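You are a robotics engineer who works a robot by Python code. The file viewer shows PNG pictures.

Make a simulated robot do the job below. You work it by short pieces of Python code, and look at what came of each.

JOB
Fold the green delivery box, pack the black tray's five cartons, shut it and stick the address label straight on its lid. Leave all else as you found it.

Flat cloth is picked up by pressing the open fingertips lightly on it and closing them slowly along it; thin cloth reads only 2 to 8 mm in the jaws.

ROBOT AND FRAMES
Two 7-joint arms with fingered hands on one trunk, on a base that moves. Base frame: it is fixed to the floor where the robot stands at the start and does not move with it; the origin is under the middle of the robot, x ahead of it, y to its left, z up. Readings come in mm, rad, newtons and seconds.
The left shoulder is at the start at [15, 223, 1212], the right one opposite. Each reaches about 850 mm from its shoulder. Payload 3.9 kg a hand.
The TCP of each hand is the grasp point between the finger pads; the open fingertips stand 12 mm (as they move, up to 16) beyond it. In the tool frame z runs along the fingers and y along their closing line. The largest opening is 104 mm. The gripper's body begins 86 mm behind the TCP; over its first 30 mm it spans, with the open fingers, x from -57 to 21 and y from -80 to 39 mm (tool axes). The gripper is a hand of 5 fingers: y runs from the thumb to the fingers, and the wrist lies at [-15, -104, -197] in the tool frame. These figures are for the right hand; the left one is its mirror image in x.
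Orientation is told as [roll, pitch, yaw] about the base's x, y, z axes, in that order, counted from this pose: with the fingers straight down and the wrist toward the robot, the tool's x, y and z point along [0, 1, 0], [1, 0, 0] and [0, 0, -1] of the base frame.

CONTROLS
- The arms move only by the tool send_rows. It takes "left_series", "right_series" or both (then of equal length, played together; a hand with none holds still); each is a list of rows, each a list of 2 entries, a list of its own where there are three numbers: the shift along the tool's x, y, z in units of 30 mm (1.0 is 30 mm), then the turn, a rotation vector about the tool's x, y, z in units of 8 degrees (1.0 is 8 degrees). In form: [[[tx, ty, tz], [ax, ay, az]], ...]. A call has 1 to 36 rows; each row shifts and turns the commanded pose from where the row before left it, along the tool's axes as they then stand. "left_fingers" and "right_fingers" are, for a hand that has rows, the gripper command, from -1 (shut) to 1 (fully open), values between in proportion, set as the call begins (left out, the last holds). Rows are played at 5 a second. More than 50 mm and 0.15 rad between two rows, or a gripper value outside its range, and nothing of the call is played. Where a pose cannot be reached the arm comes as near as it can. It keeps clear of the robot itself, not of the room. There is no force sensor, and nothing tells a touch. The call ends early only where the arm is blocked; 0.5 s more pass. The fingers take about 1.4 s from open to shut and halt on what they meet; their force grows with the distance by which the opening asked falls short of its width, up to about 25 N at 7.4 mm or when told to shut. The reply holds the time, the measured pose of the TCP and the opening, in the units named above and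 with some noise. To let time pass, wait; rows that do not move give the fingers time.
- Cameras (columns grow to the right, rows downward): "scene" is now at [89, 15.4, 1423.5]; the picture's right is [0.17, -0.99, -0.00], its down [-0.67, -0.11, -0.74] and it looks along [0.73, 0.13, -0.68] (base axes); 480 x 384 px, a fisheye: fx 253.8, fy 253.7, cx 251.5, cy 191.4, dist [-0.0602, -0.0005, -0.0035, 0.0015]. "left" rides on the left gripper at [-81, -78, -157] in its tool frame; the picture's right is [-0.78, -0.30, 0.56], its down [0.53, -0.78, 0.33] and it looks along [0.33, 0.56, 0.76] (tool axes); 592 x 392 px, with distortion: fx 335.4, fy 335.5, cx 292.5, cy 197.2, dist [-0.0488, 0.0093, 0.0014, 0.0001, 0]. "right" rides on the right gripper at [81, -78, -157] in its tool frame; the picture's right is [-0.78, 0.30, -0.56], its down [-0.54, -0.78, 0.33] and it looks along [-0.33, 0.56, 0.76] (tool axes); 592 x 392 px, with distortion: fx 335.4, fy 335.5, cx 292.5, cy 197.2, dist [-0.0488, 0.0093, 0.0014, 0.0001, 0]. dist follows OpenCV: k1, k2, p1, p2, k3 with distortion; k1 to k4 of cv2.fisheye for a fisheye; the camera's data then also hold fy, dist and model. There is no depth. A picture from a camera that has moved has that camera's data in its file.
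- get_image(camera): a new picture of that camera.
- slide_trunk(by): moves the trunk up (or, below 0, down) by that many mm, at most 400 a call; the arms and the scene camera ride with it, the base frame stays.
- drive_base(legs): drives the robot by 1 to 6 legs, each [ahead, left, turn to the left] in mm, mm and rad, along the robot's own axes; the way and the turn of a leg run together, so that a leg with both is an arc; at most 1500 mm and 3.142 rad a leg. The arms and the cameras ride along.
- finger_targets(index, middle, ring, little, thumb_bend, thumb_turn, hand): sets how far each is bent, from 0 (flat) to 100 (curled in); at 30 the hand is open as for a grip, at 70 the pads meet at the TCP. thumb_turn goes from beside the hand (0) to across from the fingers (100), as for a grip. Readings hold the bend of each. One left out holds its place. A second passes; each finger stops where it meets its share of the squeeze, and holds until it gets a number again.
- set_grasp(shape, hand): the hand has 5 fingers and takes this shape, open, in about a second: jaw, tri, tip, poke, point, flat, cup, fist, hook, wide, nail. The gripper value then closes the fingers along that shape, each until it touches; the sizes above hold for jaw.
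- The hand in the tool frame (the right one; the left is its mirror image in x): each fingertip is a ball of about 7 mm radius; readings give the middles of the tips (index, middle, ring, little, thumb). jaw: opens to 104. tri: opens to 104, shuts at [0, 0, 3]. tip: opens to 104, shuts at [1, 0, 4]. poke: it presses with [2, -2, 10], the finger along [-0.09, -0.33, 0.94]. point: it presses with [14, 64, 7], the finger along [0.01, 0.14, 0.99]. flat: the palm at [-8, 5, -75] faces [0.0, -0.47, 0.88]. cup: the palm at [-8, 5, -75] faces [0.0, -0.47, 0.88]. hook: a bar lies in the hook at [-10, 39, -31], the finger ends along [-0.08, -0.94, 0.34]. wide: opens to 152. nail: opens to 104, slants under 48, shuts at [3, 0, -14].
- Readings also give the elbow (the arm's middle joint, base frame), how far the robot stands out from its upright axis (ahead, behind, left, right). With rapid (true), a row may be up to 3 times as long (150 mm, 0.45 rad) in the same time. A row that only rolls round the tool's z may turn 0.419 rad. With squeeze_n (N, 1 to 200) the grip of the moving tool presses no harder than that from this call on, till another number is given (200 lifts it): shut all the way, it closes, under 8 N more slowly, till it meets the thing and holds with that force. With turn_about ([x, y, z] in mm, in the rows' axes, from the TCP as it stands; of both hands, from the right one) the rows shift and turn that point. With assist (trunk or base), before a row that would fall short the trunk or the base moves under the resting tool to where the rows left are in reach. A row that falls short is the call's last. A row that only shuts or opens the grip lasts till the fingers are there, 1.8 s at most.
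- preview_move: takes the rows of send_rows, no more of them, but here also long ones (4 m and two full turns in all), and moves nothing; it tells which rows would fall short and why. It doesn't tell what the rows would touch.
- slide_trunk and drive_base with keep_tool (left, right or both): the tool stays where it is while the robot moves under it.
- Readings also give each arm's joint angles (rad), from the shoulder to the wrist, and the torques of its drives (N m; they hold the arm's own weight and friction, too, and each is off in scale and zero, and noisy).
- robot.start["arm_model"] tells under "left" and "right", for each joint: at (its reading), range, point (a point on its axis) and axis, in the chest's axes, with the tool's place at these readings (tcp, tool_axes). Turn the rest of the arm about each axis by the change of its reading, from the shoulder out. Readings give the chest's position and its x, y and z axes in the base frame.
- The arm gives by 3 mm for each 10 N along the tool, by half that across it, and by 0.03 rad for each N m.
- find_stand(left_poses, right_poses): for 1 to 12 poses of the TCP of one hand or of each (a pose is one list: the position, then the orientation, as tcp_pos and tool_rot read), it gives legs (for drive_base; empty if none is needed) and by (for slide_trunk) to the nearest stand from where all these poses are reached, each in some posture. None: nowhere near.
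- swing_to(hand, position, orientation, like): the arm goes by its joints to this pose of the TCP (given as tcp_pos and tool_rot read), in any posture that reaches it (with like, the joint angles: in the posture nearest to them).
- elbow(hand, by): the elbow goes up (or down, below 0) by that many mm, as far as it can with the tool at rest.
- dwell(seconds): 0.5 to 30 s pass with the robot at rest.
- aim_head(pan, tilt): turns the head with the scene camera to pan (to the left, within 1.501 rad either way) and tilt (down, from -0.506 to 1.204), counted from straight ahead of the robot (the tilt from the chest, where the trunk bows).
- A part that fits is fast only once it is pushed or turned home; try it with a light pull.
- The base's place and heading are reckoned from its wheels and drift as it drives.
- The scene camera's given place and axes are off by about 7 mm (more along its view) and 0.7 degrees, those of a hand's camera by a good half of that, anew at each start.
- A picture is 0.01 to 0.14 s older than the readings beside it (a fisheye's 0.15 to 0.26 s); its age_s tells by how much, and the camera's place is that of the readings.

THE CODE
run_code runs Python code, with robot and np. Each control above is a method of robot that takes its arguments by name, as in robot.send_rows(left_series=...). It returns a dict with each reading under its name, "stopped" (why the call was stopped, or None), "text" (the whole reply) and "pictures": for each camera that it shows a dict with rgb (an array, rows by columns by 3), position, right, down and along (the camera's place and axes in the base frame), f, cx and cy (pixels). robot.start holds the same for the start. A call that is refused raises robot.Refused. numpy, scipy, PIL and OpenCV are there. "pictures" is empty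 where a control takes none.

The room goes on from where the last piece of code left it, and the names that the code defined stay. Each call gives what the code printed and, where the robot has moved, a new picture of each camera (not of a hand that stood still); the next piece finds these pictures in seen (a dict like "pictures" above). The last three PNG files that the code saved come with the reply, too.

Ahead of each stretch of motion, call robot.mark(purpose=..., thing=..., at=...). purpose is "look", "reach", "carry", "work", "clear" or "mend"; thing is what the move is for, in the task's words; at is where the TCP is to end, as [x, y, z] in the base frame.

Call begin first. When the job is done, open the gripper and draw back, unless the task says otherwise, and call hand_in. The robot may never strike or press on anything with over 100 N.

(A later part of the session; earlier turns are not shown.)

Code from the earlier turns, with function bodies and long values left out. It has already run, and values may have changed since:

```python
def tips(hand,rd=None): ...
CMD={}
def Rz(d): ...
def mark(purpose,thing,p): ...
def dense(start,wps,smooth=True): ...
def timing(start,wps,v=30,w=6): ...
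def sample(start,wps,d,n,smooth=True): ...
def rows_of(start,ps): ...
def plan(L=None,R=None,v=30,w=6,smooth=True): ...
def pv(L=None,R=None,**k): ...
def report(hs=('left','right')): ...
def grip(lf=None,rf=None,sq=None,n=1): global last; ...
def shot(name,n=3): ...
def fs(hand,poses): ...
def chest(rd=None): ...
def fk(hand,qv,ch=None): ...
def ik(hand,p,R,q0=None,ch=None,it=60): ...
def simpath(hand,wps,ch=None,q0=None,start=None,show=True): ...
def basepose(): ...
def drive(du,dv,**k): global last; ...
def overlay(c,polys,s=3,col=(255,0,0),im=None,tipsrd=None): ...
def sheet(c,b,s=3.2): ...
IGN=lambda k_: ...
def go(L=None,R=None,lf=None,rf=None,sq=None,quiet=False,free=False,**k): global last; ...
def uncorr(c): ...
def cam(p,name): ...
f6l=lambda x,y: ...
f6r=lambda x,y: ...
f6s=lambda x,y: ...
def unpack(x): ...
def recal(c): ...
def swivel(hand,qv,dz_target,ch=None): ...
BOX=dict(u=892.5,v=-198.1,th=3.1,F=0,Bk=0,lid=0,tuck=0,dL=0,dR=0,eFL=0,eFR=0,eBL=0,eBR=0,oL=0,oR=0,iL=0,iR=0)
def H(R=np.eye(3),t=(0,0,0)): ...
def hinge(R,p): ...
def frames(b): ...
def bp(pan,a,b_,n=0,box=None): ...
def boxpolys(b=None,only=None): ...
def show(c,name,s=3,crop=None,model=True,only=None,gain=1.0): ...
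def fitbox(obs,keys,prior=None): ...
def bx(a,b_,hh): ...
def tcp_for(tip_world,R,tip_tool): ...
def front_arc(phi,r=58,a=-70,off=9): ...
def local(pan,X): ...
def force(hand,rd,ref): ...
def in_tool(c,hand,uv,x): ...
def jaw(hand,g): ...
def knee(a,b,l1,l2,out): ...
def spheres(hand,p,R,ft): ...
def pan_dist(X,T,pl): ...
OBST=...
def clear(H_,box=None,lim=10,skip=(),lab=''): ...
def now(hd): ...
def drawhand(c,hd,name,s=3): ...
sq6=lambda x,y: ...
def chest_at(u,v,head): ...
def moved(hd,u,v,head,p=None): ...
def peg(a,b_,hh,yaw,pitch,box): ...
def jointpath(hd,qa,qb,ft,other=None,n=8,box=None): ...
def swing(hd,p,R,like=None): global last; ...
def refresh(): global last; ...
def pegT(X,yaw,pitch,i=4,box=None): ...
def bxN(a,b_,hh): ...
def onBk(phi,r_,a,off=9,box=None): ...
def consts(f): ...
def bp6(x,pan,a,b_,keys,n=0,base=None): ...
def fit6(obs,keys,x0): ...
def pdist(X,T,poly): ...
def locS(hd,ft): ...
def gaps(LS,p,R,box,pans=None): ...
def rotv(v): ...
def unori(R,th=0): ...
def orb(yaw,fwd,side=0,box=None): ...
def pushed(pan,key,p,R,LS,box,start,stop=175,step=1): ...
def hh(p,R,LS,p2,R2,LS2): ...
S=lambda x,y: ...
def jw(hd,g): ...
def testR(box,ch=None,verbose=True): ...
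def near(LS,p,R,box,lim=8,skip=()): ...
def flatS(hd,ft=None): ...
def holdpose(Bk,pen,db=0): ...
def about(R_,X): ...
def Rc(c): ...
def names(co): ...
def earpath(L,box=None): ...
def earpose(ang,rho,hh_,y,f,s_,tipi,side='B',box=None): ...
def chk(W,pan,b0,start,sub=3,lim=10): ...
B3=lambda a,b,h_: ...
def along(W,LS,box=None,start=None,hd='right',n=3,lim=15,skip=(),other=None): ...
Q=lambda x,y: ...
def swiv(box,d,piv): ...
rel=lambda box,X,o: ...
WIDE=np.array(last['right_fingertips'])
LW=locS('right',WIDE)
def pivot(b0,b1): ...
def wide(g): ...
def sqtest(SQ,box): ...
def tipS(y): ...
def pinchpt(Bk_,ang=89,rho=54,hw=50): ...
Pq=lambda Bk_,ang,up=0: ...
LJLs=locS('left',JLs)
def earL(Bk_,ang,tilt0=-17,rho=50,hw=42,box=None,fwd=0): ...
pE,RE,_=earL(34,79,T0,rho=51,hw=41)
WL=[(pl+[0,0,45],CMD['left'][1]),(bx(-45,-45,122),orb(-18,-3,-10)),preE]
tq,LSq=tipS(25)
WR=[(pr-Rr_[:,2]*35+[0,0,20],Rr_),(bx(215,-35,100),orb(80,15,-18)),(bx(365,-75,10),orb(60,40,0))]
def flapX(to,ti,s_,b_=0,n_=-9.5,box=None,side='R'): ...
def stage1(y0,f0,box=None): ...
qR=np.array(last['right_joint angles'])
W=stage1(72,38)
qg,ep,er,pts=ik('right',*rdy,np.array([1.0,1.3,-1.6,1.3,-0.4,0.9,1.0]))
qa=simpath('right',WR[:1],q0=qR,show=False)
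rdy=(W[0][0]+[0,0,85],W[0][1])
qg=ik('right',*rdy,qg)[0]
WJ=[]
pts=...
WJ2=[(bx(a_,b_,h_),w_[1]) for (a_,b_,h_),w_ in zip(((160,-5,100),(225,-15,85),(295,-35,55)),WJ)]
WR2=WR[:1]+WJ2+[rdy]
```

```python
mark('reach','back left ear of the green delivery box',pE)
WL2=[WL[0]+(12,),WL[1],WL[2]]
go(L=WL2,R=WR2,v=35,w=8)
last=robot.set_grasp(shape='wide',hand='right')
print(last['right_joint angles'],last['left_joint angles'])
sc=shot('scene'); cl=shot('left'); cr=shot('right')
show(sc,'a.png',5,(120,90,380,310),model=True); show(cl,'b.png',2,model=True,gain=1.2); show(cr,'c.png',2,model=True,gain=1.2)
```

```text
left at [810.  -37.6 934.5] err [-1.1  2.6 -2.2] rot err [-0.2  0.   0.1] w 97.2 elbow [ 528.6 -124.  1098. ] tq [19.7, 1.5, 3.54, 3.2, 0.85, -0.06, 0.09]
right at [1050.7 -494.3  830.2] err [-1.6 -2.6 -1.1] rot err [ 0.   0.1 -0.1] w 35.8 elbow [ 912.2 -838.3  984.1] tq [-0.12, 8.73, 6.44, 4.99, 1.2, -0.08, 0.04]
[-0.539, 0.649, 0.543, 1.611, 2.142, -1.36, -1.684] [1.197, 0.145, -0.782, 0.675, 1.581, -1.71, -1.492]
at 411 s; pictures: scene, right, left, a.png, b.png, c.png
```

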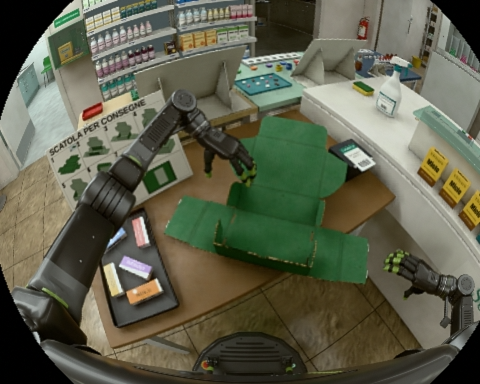

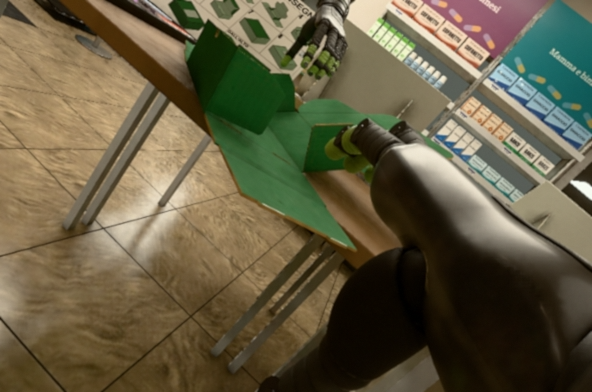

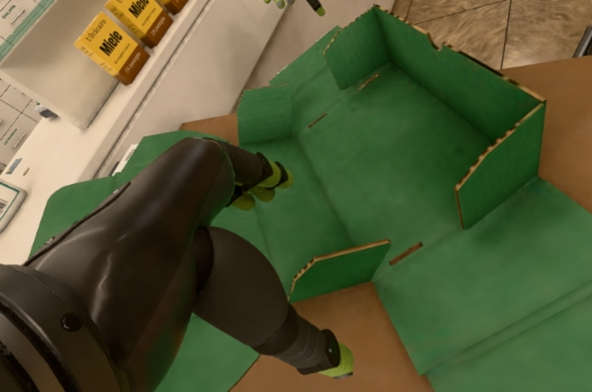

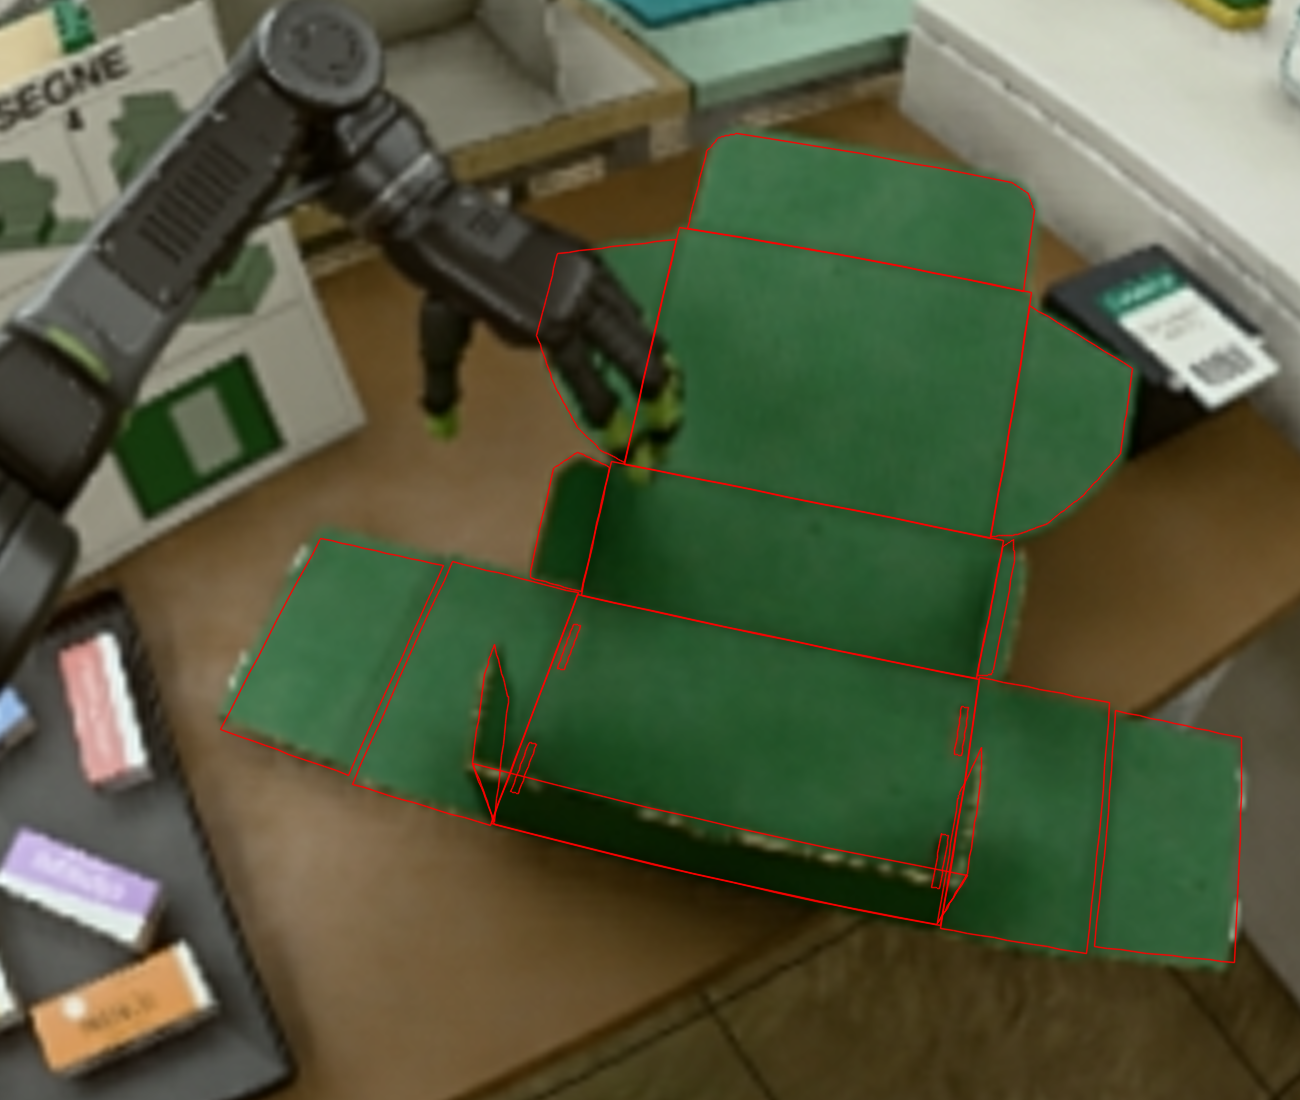

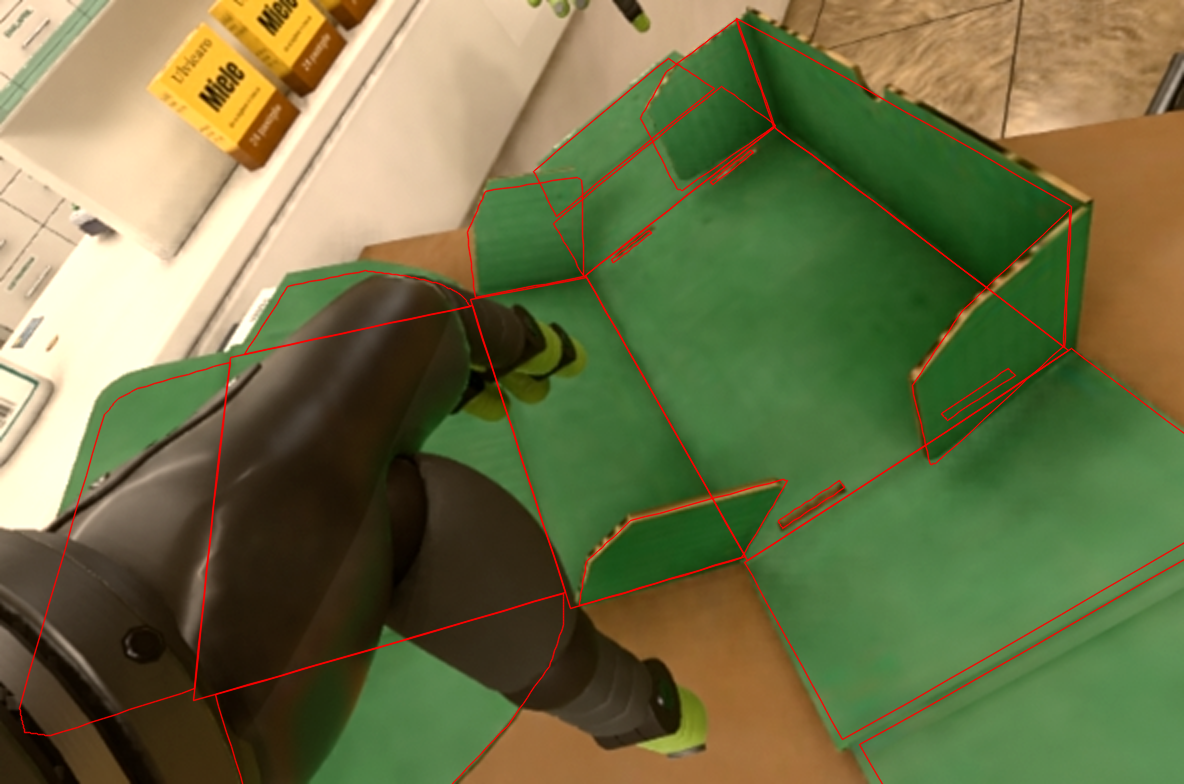

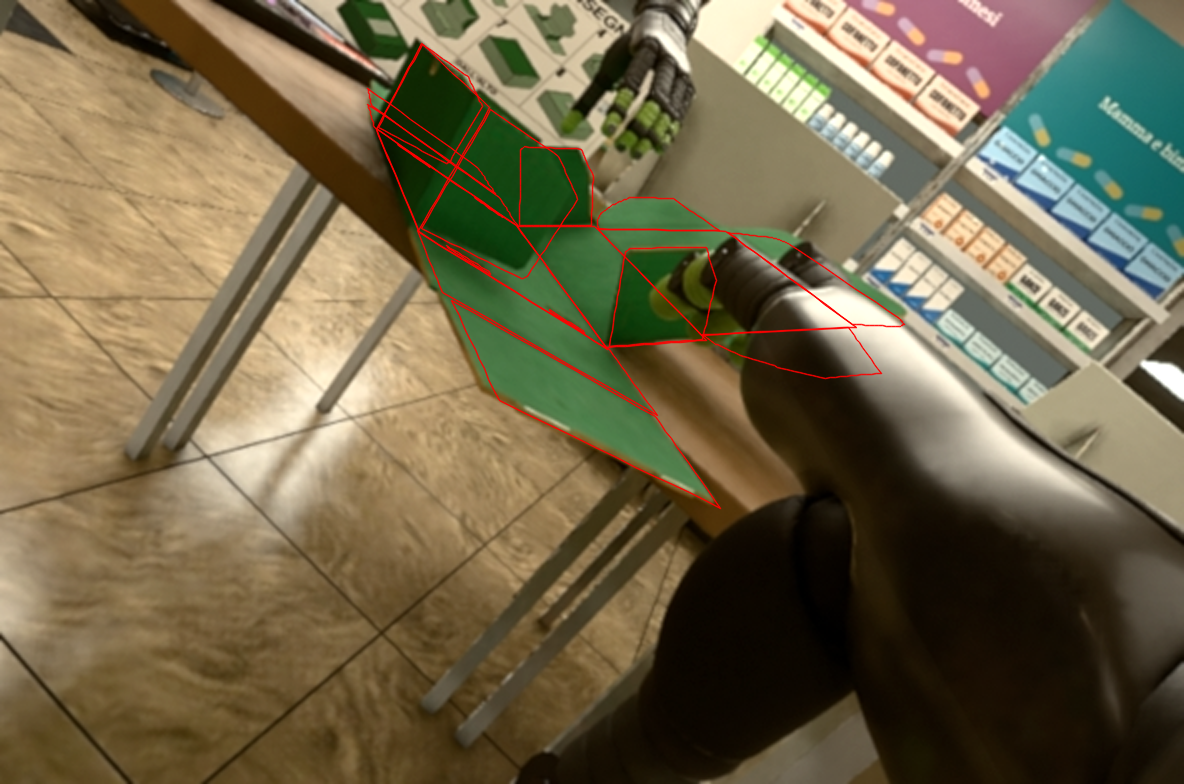

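```python
BOX.update(F=83,eBR=85)
go(L=[(pE+[0,0,1],RE)],lf=-.1,v=12,sq=25)
grip(lf=-1,sq=25)
last=robot.dwell(seconds=1); print(last['left_fingertips'],last['left_width']); report(['left'])
cl=shot('left'); show(cl,'b.png',2,model=True,gain=1.2); sc=shot('scene'); show(sc,'a.png',5,(120,90,380,310),model=True)
for x in tips('left'): print(local('eBL',x).round())
```

```text
left at [813.7 -45.8 890. ] err [ 0.1  2.1 -0.4] rot err [-0.3  0.1  0. ] w 46.5 elbow [ 528.5 -135.3 1079.3] tq [19.69, 1.7, 3.07, 3.71, 0.81, -0.16, 0.05]
left at [813.5 -45.9 890.3] err [-0.2  2.  -0.1] rot err [-0.3 -0.  -0.1] w 0.8 elbow [ 528.5 -135.3 1079.3] tq [19.94, 0.98, 3.15, 3.33, 0.78, -0.11, 0.08]
[[-5.9, 4.9, 3.0], [13.5, 3.0, 3.4], [27.2, 1.4, -0.1], [41.4, 2.2, -11.4], [-0.9, -6.1, 1.8]] 0.0
left at [813.5 -45.9 890.4] err [-0.2  2.   0. ] rot err [-0.3 -0.  -0.1] w 0.0 elbow [ 528.5 -135.3 1079.3] tq [19.77, 1.39, 3.0, 3.59, 0.71, -0.02, 0.02]
[-170.  114.    4.]
[-157.  129.    2.]
[-152.  142.    0.]
[-152.  160.    1.]
[-167.  119.   -7.]
at 418 s; pictures: scene, left, b.png, a.png
```

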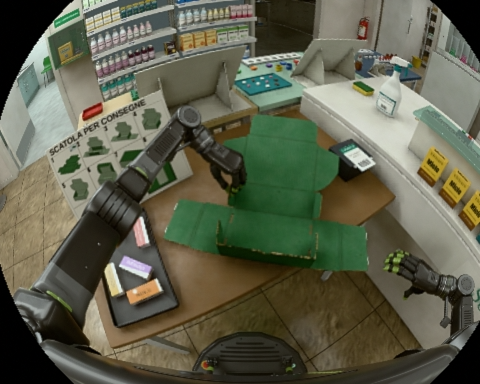

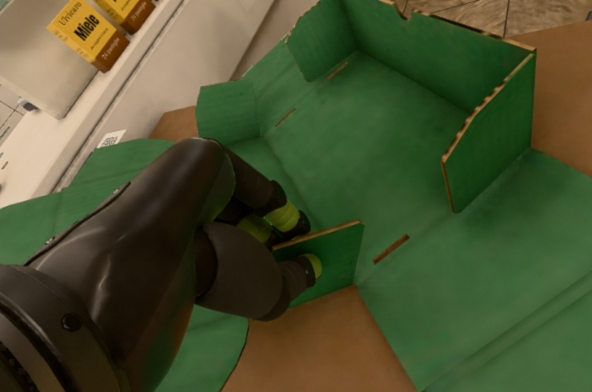

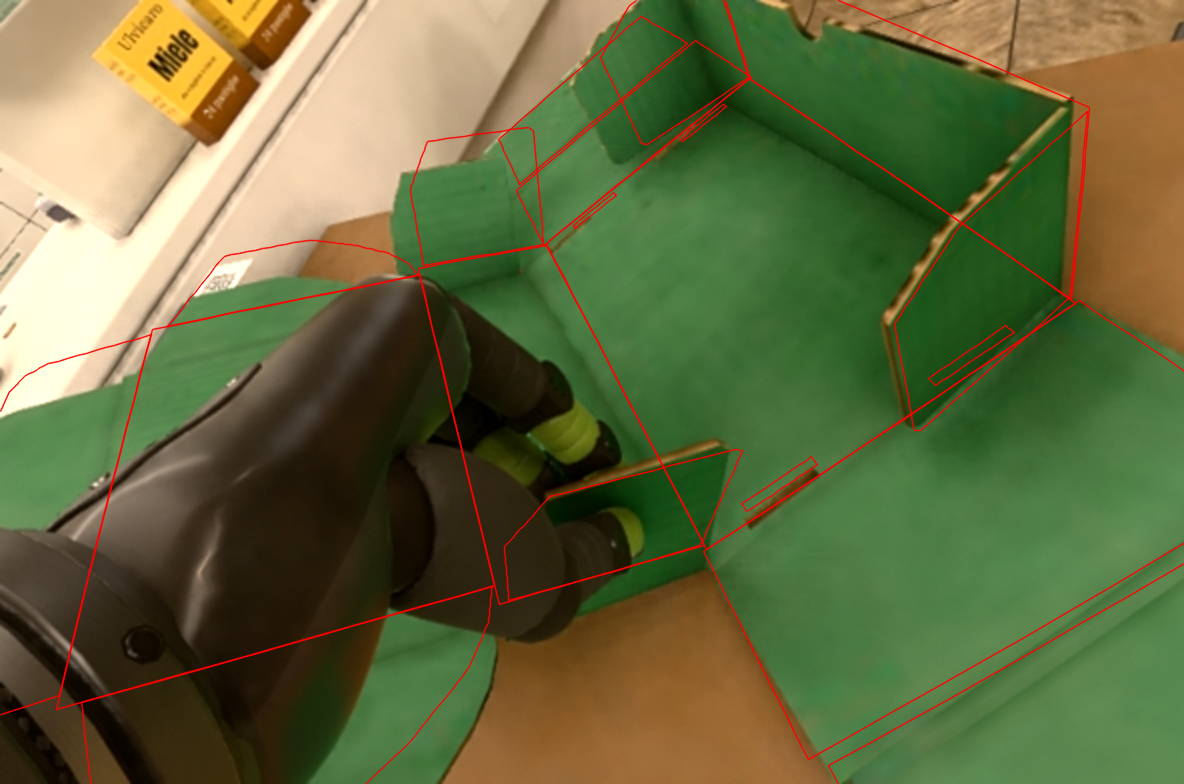

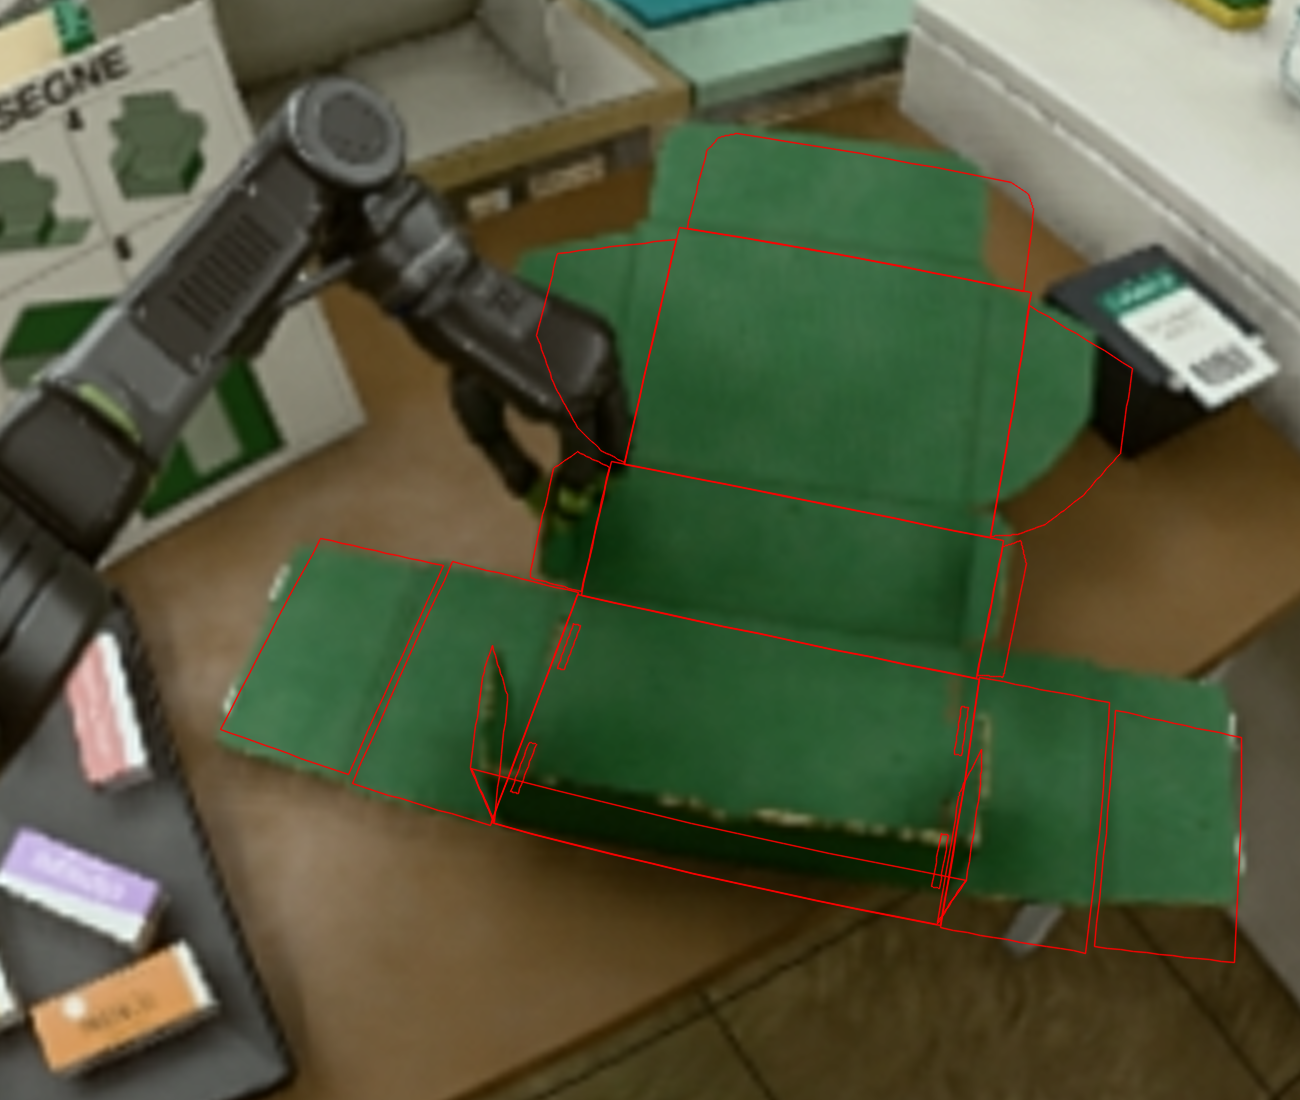

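```python
BOX.update(th=-38.7,u=852,v=-183)
obs=[(cl,'base',-111,40.5,Q(783,499)),(cl,'eBL',-186.5,81,Q(722,443)),(cl,'F',-114.5,-152,Q(1072,100)),(cl,'base',-116.5,-76,Q(1066,299)),(cl,'base',-116.5,76,Q(706,568)),(cl,'eFL',-186.5,-136.5,Q(885,321)),(cl,'eBR',186.5,136.5,Q(401,175)),(cl,'base',116.5,76,Q(521,272)),
 (sc,'iR',278,-70.5,S(1238,902)),(sc,'iR',278,70.5,S(1227,682)),(sc,'iL',-278,-70.5,S(218,742)),(sc,'F',114.5,-152,S(975,842)),(sc,'tuck',-86,374,S(680,122))]
fitbox(obs,['u','v','th','F','Bk','lid','eBL','eFL','eBR'])
show(cl,'b.png',2,model=True,gain=1.2)
pl,Rl=CMD['left']; HE=np.linalg.inv(frames(BOX)['eBL'])@H(Rl,pl)
def holdL(b): T=frames(b)['eBL']@HE; return T[:3,3].copy(),T[:3,:3].copy()
print(HE[:3,3].round(),[local('eBL',x).round() for x in tips('left')])
pBL=bx(-116.5,76,0)[:2]; e0=BOX['eBL']; th0=BOX['th']; WL=[]
for Bk_,d,de in((50,-2,0),(65,-4,0),(78,-6,0),(87,-7,0),(87,-7,22),(87,-7,44),(91.5,-7,44)):
    b=dict(swiv(BOX,d,pBL),Bk=Bk_,eBL=e0+de); WL.append(holdL(b))
    print(Bk_,de,unori(WL[-1][1],b['th']).round(),near(LJLs,*WL[-1],b,20,skip=('eBL',)))
simpath('left',WL,q0=np.array(last['left_joint angles']));
```

```text
{'u': 850.1, 'v': -184.3, 'th': -40.1, 'F': 82.4, 'Bk': 32.9, 'lid': 1.7, 'eBL': 85.7, 'eFL': 80.6, 'eBR': 84.7} res [-0.7  0.5  0.6 -0.4 -0.4  2.3 -2.1  0.4  3.4  0.9  0.6 -1.2 -1.   0.5  1.6 -0.4  0.4  0.7  0.   1.1 -0.   1.   1.   0.2  2.4 -0.4]
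[-169.  117.    3.] [array([-171.,  112.,    6.]), array([-158.,  127.,    7.]), array([-153.,  140.,    7.]), array([-153.,  158.,    9.]), array([-167.,  117.,   -5.])]
50 0 [-103.    6.   13.] {}
65 0 [-104.    2.   28.] {}
78 0 [-104.   -1.   41.] {'eFL': (16.6, 'palm')}
87 0 [-104.   -3.   49.] {'eFL': (-0.4, 'palm')}
87 22 [-82.  -4.  49.] {'eFL': (-0.8, 'Tp')}
87 44 [-60.  -6.  50.] {'Bk': (12.1, 'Ltip'), 'lid': (11.9, 'Ltip')}
91.5 44 [-60.  -3.  54.] {'Bk': (12.1, 'Ltip'), 'lid': (11.9, 'Ltip')}
left [800.1 -63.1 888.8] err 0/0 worst 0 elbow [ 452. -141. 1027.] wrist [ 704.   20. 1073.] q [0.93, 0.33, -0.76, 1.2, 1.5, -1.47, -1.51]
left [788.  -74.8 882.5] err 0/0 worst 0 elbow [ 399. -159.  999.] wrist [ 662.  -22. 1060.] q [0.76, 0.45, -0.73, 1.5, 1.43, -1.3, -1.61]
left [778.  -82.8 873.7] err 0/0 worst 0 elbow [ 358. -182.  978.] wrist [ 626.  -53. 1035.] q [0.61, 0.53, -0.69, 1.66, 1.39, -1.13, -1.77]
left [771.9 -87.4 866. ] err 0/0 worst 0 elbow [ 333. -202.  966.] wrist [ 603.  -71. 1012.] q [0.5, 0.56, -0.65, 1.73, 1.38, -1.0, -1.93]
left [ 788.5 -100.1  865.9] err 0/0 worst 0 elbow [ 349. -237.  936.] wrist [ 628. -150. 1014.] q [0.39, 0.46, -0.67, 1.92, 0.74, -0.92, -1.3]
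left [ 808.7 -105.7  865.3] err 0/0 worst 0 elbow [ 414. -300.  900.] wrist [ 681. -214. 1014.] q [0.28, 0.18, -0.66, 1.93, 0.1, -1.08, -0.92]
left [ 806.3 -108.   862.2] err 0/0 worst 0 elbow [ 399. -313.  896.] wrist [ 671. -224.  997.] q [0.22, 0.2, -0.66, 1.95, 0.04, -0.97, -0.91]
at 418 s; pictures: b.png
```

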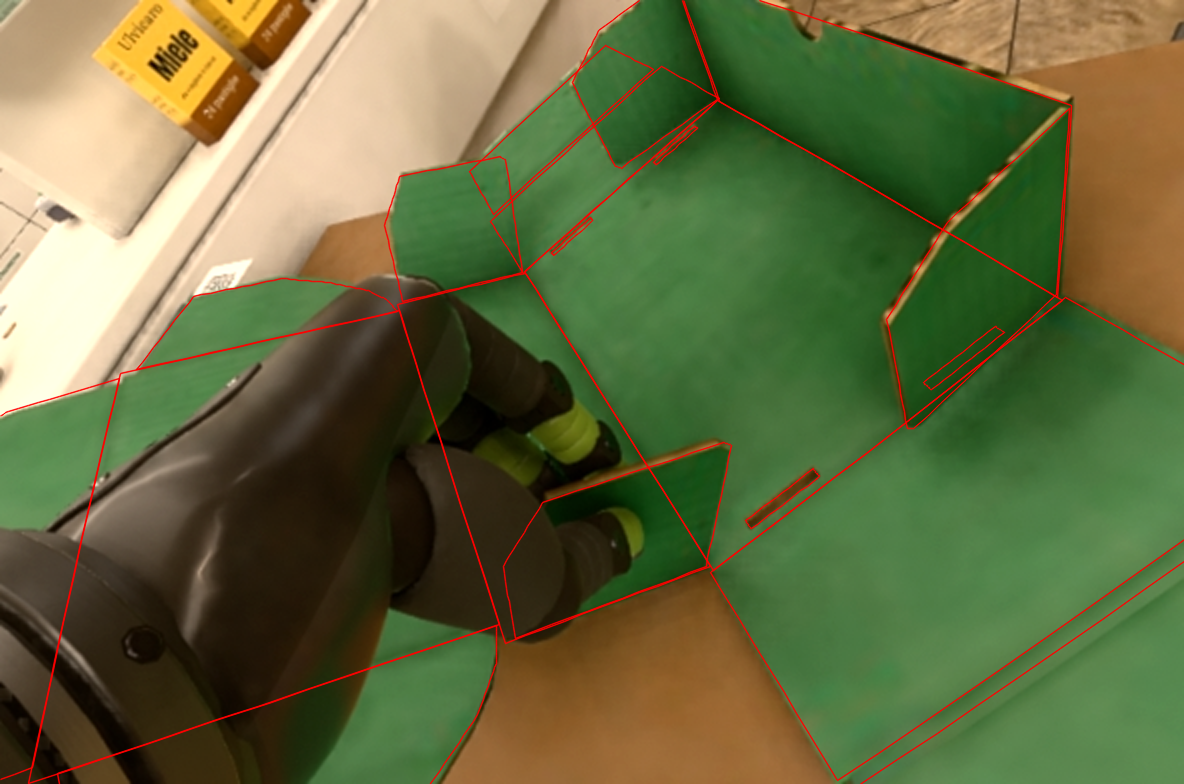

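```python
WL=[]
for Bk_,d in((45,-1.5),(57,-3.5),(68,-5.5),(77,-7)):
    b=dict(swiv(BOX,d,pBL),Bk=Bk_); WL.append(holdL(b))
WL=[(p-[0,0,1],R_) for p,R_ in WL]
mark('work','back wall of the green delivery box',WL[-1][0])
go(L=WL,v=14,w=4)
BOX.update(b)
sc=shot('scene'); cl=shot('left'); cr=shot('right')
show(sc,'a.png',5,(120,90,380,310),model=True); show(cl,'b.png',2,model=True,gain=1.2); show(cr,'c.png',2,model=True,gain=1.2)
```

```text
left at [775.5 -82.1 873.8] err [-2.6 -0.5  0.3] rot err [0.1 0.3 0.2] w 0.0 elbow [ 357.9 -175.4  983.4] tq [12.6, 4.61, 4.23, 3.08, 0.25, 0.36, 0.07]
at 421 s; pictures: scene, left, a.png, b.png, c.png
```

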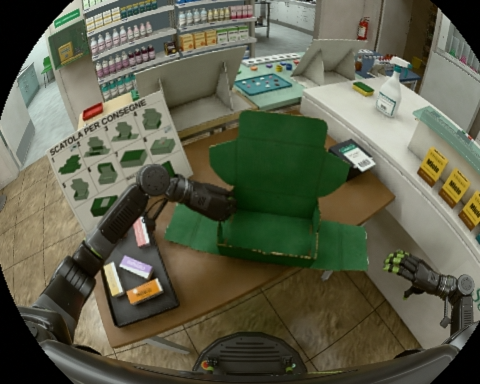

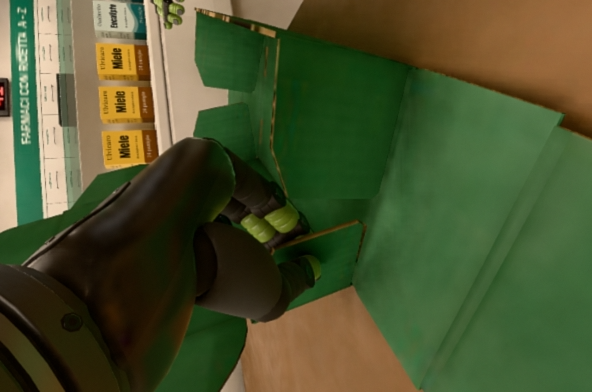

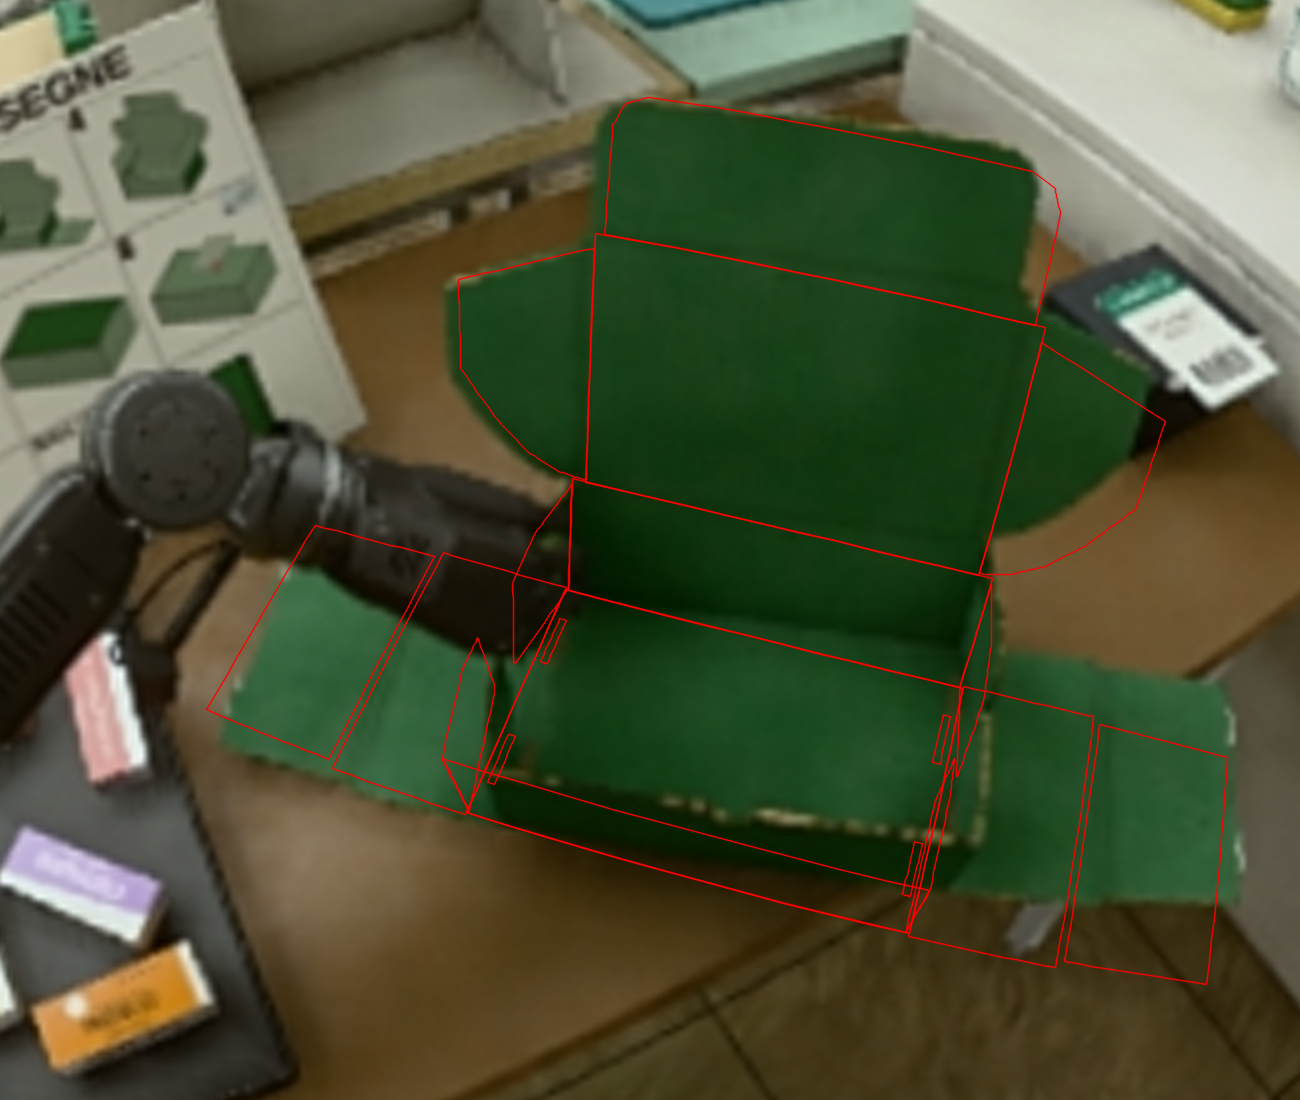

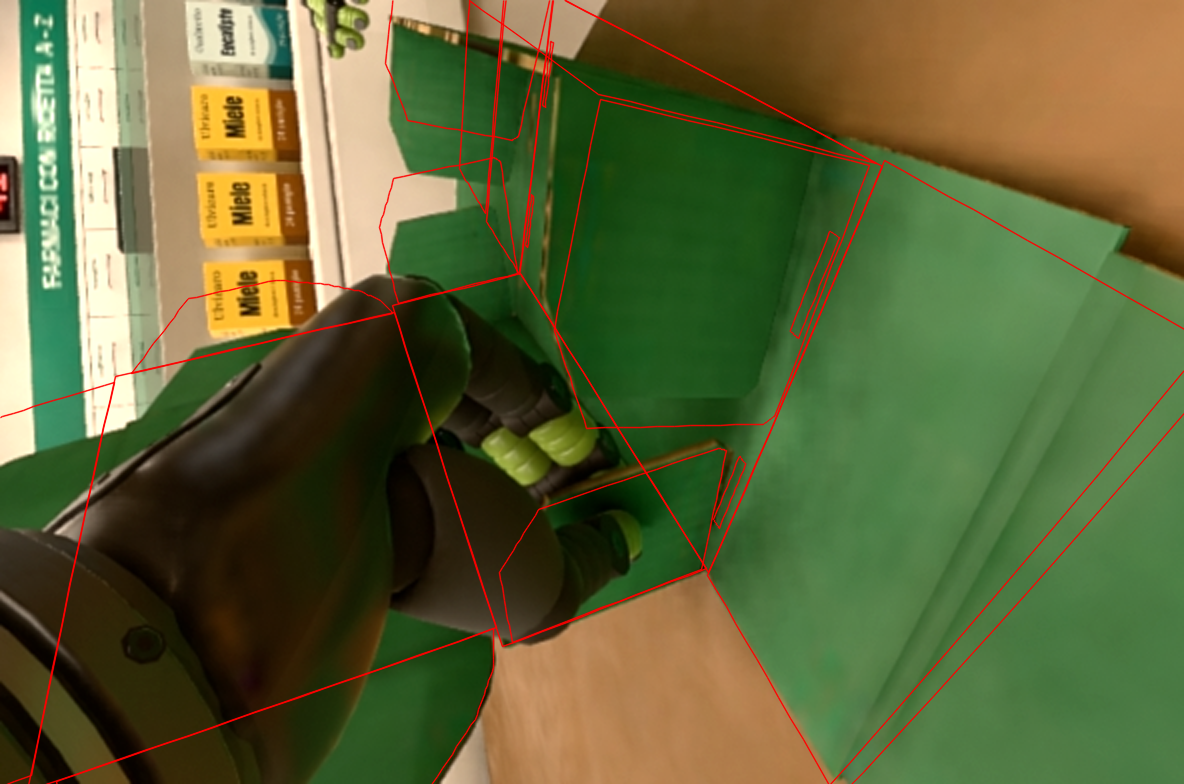

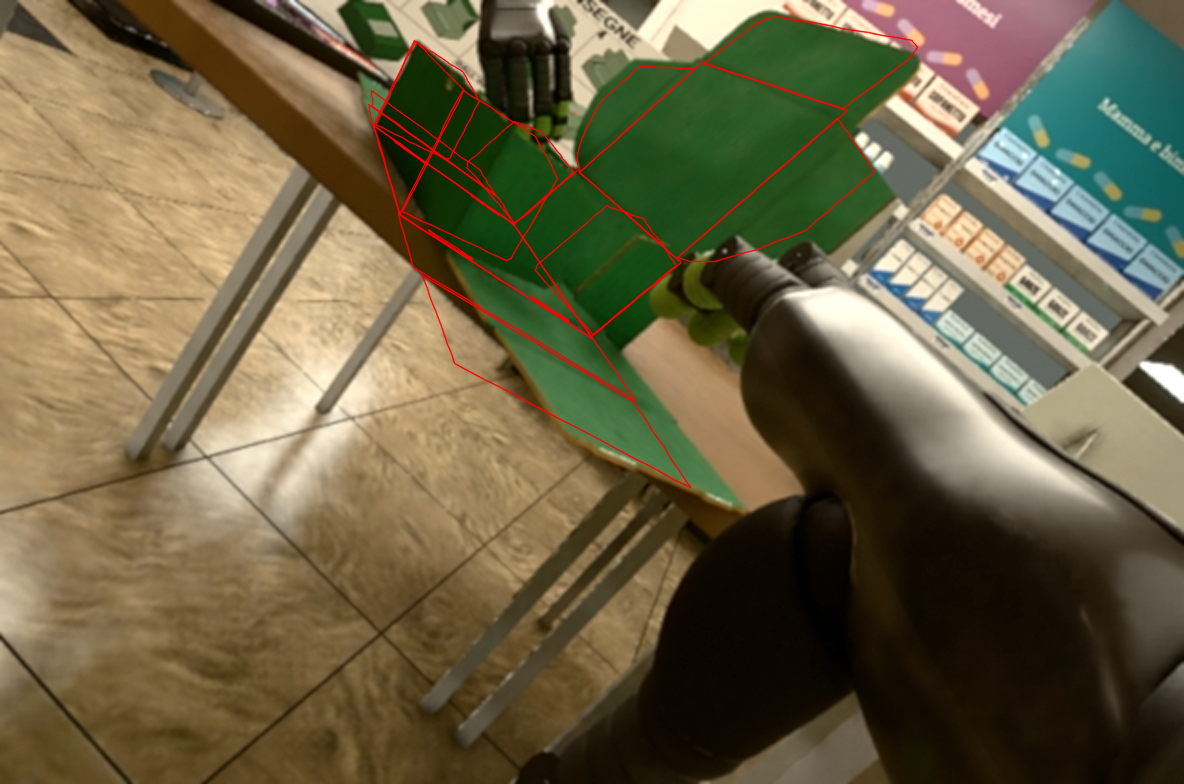

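```python
BOX.update(th=-40,u=850,v=-184,eBL=79)
obs=[(cl,'base',-116.5,76,Q(706,570)),(cl,'eBL',-186.5,81,Q(718,441)),(cl,'oL',-194,-77.4,Q(1130,228)),(cl,'F',114.5,-152,Q(391,17)),(cl,'eBR',186.5,136.5,Q(399,222)),(cl,'eFR',186.5,-136.5,Q(408,172)),
 (cr,'iR',278,-70.5,Q(565,437)),(cr,'iR',278,70.5,Q(745,513)),(cr,'base',116.5,76,Q(623,350)),
 (sc,'iR',278,-70.5,S(1238,902)),(sc,'iR',278,70.5,S(1227,684)),(sc,'iL',-278,-70.5,S(218,742)),(sc,'F',114.5,-152,S(975,842)),(sc,'lid',106.8,303,S(1027,291))]
fitbox(obs,['u','v','th','F','Bk','lid','eBL','eBR','oL','oR','eFR'])
WIDE=np.array([[5.6,82.7,-15.0],[-11.2,83.3,-12.4],[-28.1,84.2,-17.2],[-45.5,77,-36.5],[0,-83,-15.8]]); LW=locS('right',WIDE)
Rb=orb(80,36,-14); pb=tcp_for(bx(270,82,3),Rb,WIDE[0])
print([local('base',pb+Rb@x).round() for x in WIDE],near(LW,pb,Rb,BOX,15))
Wb=[(pb+Rz(BOX['th'])@[12,0,35],Rb),(pb,Rb)]; along(Wb,LW,BOX,n=3,lim=12); pv(R=Wb); simpath('right',Wb,q0=np.array(last['right_joint angles']));
```

```text
{'u': 849.8, 'v': -184.8, 'th': -39.9, 'F': 83.0, 'Bk': 78.2, 'lid': 0.5, 'eBL': 80.4, 'eBR': 87.9, 'oL': 1.8, 'oR': 0.2, 'eFR': 95.2} res [ 1.6  0.3  1.3 -1.  -0.4  0.6 -0.8 -0.4 -2.   1.1 -0.6  0.7 -0.3 -0.6 -0.2  0.1 -2.1  2.3  0.5  0.3 -0.1  0.4  0.3  1.6  1.3 -0.3  1.3 -0.2]
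[array([270.,  82.,   3.]), array([273.,  99.,   5.]), array([280., 113.,  12.]), array([301., 122.,  27.]), array([404.,  64., -93.])] {'iR': (2.1, 'Id'), 'counter': (-12, 'wrist'), 'shelf': (8, 'wrist'), 'table': (-1, 'Itip')}
* [ 352. -106.    9.] {} 
  [349. -44.  -1.] {} 
  [345.  19. -11.] {} 
* [342.  81. -21.] {'counter': (-21, 'wrist'), 'shelf': (-1, 'wrist')} 
  [338.  81. -33.] {'counter': (-18, 'wrist'), 'shelf': (2, 'wrist')} 
  [334.  81. -45.] {'iR': (10.4, 'Itip'), 'counter': (-15, 'wrist'), 'shelf': (5, 'wrist'), 'table': (11, 'Itip')} 
* [330.  81. -56.] {'iR': (2.1, 'Id'), 'counter': (-12, 'wrist'), 'shelf': (8, 'wrist'), 'table': (-1, 'Itip')} 
9 rows: ['every row is in reach']
right [1163.8 -342.2  800.7] err 0/0 worst 0 elbow [1016. -666.  976.] wrist [1267. -516.  897.] q [0.28, 0.7, 0.08, 0.91, 1.98, -1.43, -1.96]
right [1154.6 -334.5  765.7] err 0/0 worst 0 elbow [1011. -647.  969.] wrist [1257. -508.  862.] q [0.32, 0.65, 0.05, 0.79, 1.95, -1.43, -2.06]
at 421 s; pictures: scene
```

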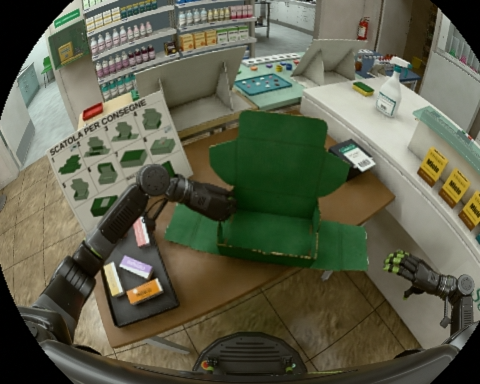

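```python
import inspect, time
cS=shot('scene'); cL=shot('left'); cR=shot('right')
show(cS,'s.png',5,(120,90,380,310),model=False); show(cL,'l.png',2,model=False); show(cR,'r.png',2,model=False)
report()
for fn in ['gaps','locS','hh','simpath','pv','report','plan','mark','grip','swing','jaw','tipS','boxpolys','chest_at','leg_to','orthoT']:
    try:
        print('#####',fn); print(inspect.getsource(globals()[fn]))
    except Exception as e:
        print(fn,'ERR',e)
print(OBST)
```

```text
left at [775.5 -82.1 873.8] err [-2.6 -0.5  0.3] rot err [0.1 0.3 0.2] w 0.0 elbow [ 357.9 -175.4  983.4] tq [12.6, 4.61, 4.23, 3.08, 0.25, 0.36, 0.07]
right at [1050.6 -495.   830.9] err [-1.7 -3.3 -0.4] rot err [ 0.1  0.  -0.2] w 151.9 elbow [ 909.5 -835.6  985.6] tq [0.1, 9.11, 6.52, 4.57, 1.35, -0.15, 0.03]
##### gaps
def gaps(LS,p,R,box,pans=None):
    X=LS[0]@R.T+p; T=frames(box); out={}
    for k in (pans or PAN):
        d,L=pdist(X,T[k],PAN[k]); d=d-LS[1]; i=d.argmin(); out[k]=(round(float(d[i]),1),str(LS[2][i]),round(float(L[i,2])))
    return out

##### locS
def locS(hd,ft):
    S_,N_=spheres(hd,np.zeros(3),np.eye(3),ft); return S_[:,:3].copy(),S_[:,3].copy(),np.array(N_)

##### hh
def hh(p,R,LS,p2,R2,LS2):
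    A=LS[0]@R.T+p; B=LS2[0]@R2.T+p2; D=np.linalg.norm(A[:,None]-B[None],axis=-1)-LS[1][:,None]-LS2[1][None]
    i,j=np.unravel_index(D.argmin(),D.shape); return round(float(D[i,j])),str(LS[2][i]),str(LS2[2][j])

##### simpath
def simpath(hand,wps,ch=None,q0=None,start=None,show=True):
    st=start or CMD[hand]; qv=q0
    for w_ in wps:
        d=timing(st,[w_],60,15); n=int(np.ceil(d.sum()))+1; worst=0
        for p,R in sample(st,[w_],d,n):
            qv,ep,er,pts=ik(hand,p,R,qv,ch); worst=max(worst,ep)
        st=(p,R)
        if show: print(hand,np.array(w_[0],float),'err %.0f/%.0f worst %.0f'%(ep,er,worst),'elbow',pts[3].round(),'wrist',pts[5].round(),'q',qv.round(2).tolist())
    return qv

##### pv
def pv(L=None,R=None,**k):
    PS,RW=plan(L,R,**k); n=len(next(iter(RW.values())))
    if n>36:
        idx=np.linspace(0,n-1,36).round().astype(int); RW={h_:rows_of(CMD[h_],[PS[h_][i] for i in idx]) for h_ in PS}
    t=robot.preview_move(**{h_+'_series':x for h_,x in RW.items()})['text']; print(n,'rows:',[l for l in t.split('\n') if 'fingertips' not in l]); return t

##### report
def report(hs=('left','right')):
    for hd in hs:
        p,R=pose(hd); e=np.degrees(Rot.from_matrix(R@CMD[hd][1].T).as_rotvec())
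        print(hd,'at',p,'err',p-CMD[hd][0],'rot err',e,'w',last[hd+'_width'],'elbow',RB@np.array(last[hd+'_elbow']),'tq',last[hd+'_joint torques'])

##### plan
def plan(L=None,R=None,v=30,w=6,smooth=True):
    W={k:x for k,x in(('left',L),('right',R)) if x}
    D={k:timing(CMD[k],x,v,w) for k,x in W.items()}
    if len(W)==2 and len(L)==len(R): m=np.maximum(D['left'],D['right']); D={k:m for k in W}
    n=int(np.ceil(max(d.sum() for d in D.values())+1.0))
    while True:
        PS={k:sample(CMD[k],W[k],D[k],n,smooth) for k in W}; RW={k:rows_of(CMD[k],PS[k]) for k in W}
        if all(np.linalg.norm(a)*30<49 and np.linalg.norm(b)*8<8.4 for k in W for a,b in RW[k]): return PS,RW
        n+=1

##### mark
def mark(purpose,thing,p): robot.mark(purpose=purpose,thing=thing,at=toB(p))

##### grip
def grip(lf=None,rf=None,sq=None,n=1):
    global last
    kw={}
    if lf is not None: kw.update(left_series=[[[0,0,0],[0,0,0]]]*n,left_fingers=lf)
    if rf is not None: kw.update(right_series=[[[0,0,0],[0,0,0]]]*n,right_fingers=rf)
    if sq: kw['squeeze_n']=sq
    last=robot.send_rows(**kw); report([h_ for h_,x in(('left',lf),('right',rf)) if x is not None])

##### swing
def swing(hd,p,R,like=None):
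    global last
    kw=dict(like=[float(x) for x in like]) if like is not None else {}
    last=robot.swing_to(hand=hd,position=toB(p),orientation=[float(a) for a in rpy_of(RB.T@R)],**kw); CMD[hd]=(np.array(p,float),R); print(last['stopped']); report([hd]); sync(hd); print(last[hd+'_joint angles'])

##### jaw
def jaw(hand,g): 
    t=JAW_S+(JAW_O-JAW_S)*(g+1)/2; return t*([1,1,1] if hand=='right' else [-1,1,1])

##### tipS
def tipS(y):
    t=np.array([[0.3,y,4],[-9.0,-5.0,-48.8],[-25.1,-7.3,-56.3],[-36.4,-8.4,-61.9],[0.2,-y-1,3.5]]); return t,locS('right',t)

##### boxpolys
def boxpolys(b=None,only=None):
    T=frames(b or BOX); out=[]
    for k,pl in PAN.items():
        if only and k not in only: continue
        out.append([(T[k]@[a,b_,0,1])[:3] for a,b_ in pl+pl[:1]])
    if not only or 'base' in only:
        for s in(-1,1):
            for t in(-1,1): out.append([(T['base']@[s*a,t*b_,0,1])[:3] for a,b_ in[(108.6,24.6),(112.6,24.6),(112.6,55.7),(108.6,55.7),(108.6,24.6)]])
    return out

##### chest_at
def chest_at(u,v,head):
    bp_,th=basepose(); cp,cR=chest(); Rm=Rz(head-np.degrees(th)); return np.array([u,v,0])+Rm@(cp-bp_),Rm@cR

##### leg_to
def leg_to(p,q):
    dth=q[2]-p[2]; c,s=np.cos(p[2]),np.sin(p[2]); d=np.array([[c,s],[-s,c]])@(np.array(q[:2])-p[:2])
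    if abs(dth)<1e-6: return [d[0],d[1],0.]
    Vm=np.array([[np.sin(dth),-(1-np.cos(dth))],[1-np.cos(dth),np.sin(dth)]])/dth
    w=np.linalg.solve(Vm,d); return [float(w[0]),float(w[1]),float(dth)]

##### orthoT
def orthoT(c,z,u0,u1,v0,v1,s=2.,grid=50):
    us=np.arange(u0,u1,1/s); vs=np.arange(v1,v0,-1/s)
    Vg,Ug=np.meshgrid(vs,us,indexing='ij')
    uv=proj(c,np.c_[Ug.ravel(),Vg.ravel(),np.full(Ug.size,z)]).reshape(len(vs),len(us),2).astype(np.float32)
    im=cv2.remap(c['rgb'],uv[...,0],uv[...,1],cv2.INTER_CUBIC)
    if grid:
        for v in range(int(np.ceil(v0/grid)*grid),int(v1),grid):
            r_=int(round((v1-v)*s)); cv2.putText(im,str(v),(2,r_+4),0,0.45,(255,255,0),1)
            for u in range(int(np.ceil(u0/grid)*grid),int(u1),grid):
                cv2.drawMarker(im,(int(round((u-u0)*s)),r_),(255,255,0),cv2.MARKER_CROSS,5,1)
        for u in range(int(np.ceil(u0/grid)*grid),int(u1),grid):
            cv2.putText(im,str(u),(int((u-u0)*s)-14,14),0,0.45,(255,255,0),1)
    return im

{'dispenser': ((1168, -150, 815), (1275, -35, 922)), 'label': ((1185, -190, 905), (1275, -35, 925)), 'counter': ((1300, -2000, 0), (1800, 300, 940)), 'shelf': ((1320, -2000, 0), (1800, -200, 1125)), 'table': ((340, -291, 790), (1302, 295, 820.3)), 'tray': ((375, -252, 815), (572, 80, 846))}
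at 421 s; pictures: s.png, l.png, r.png
```

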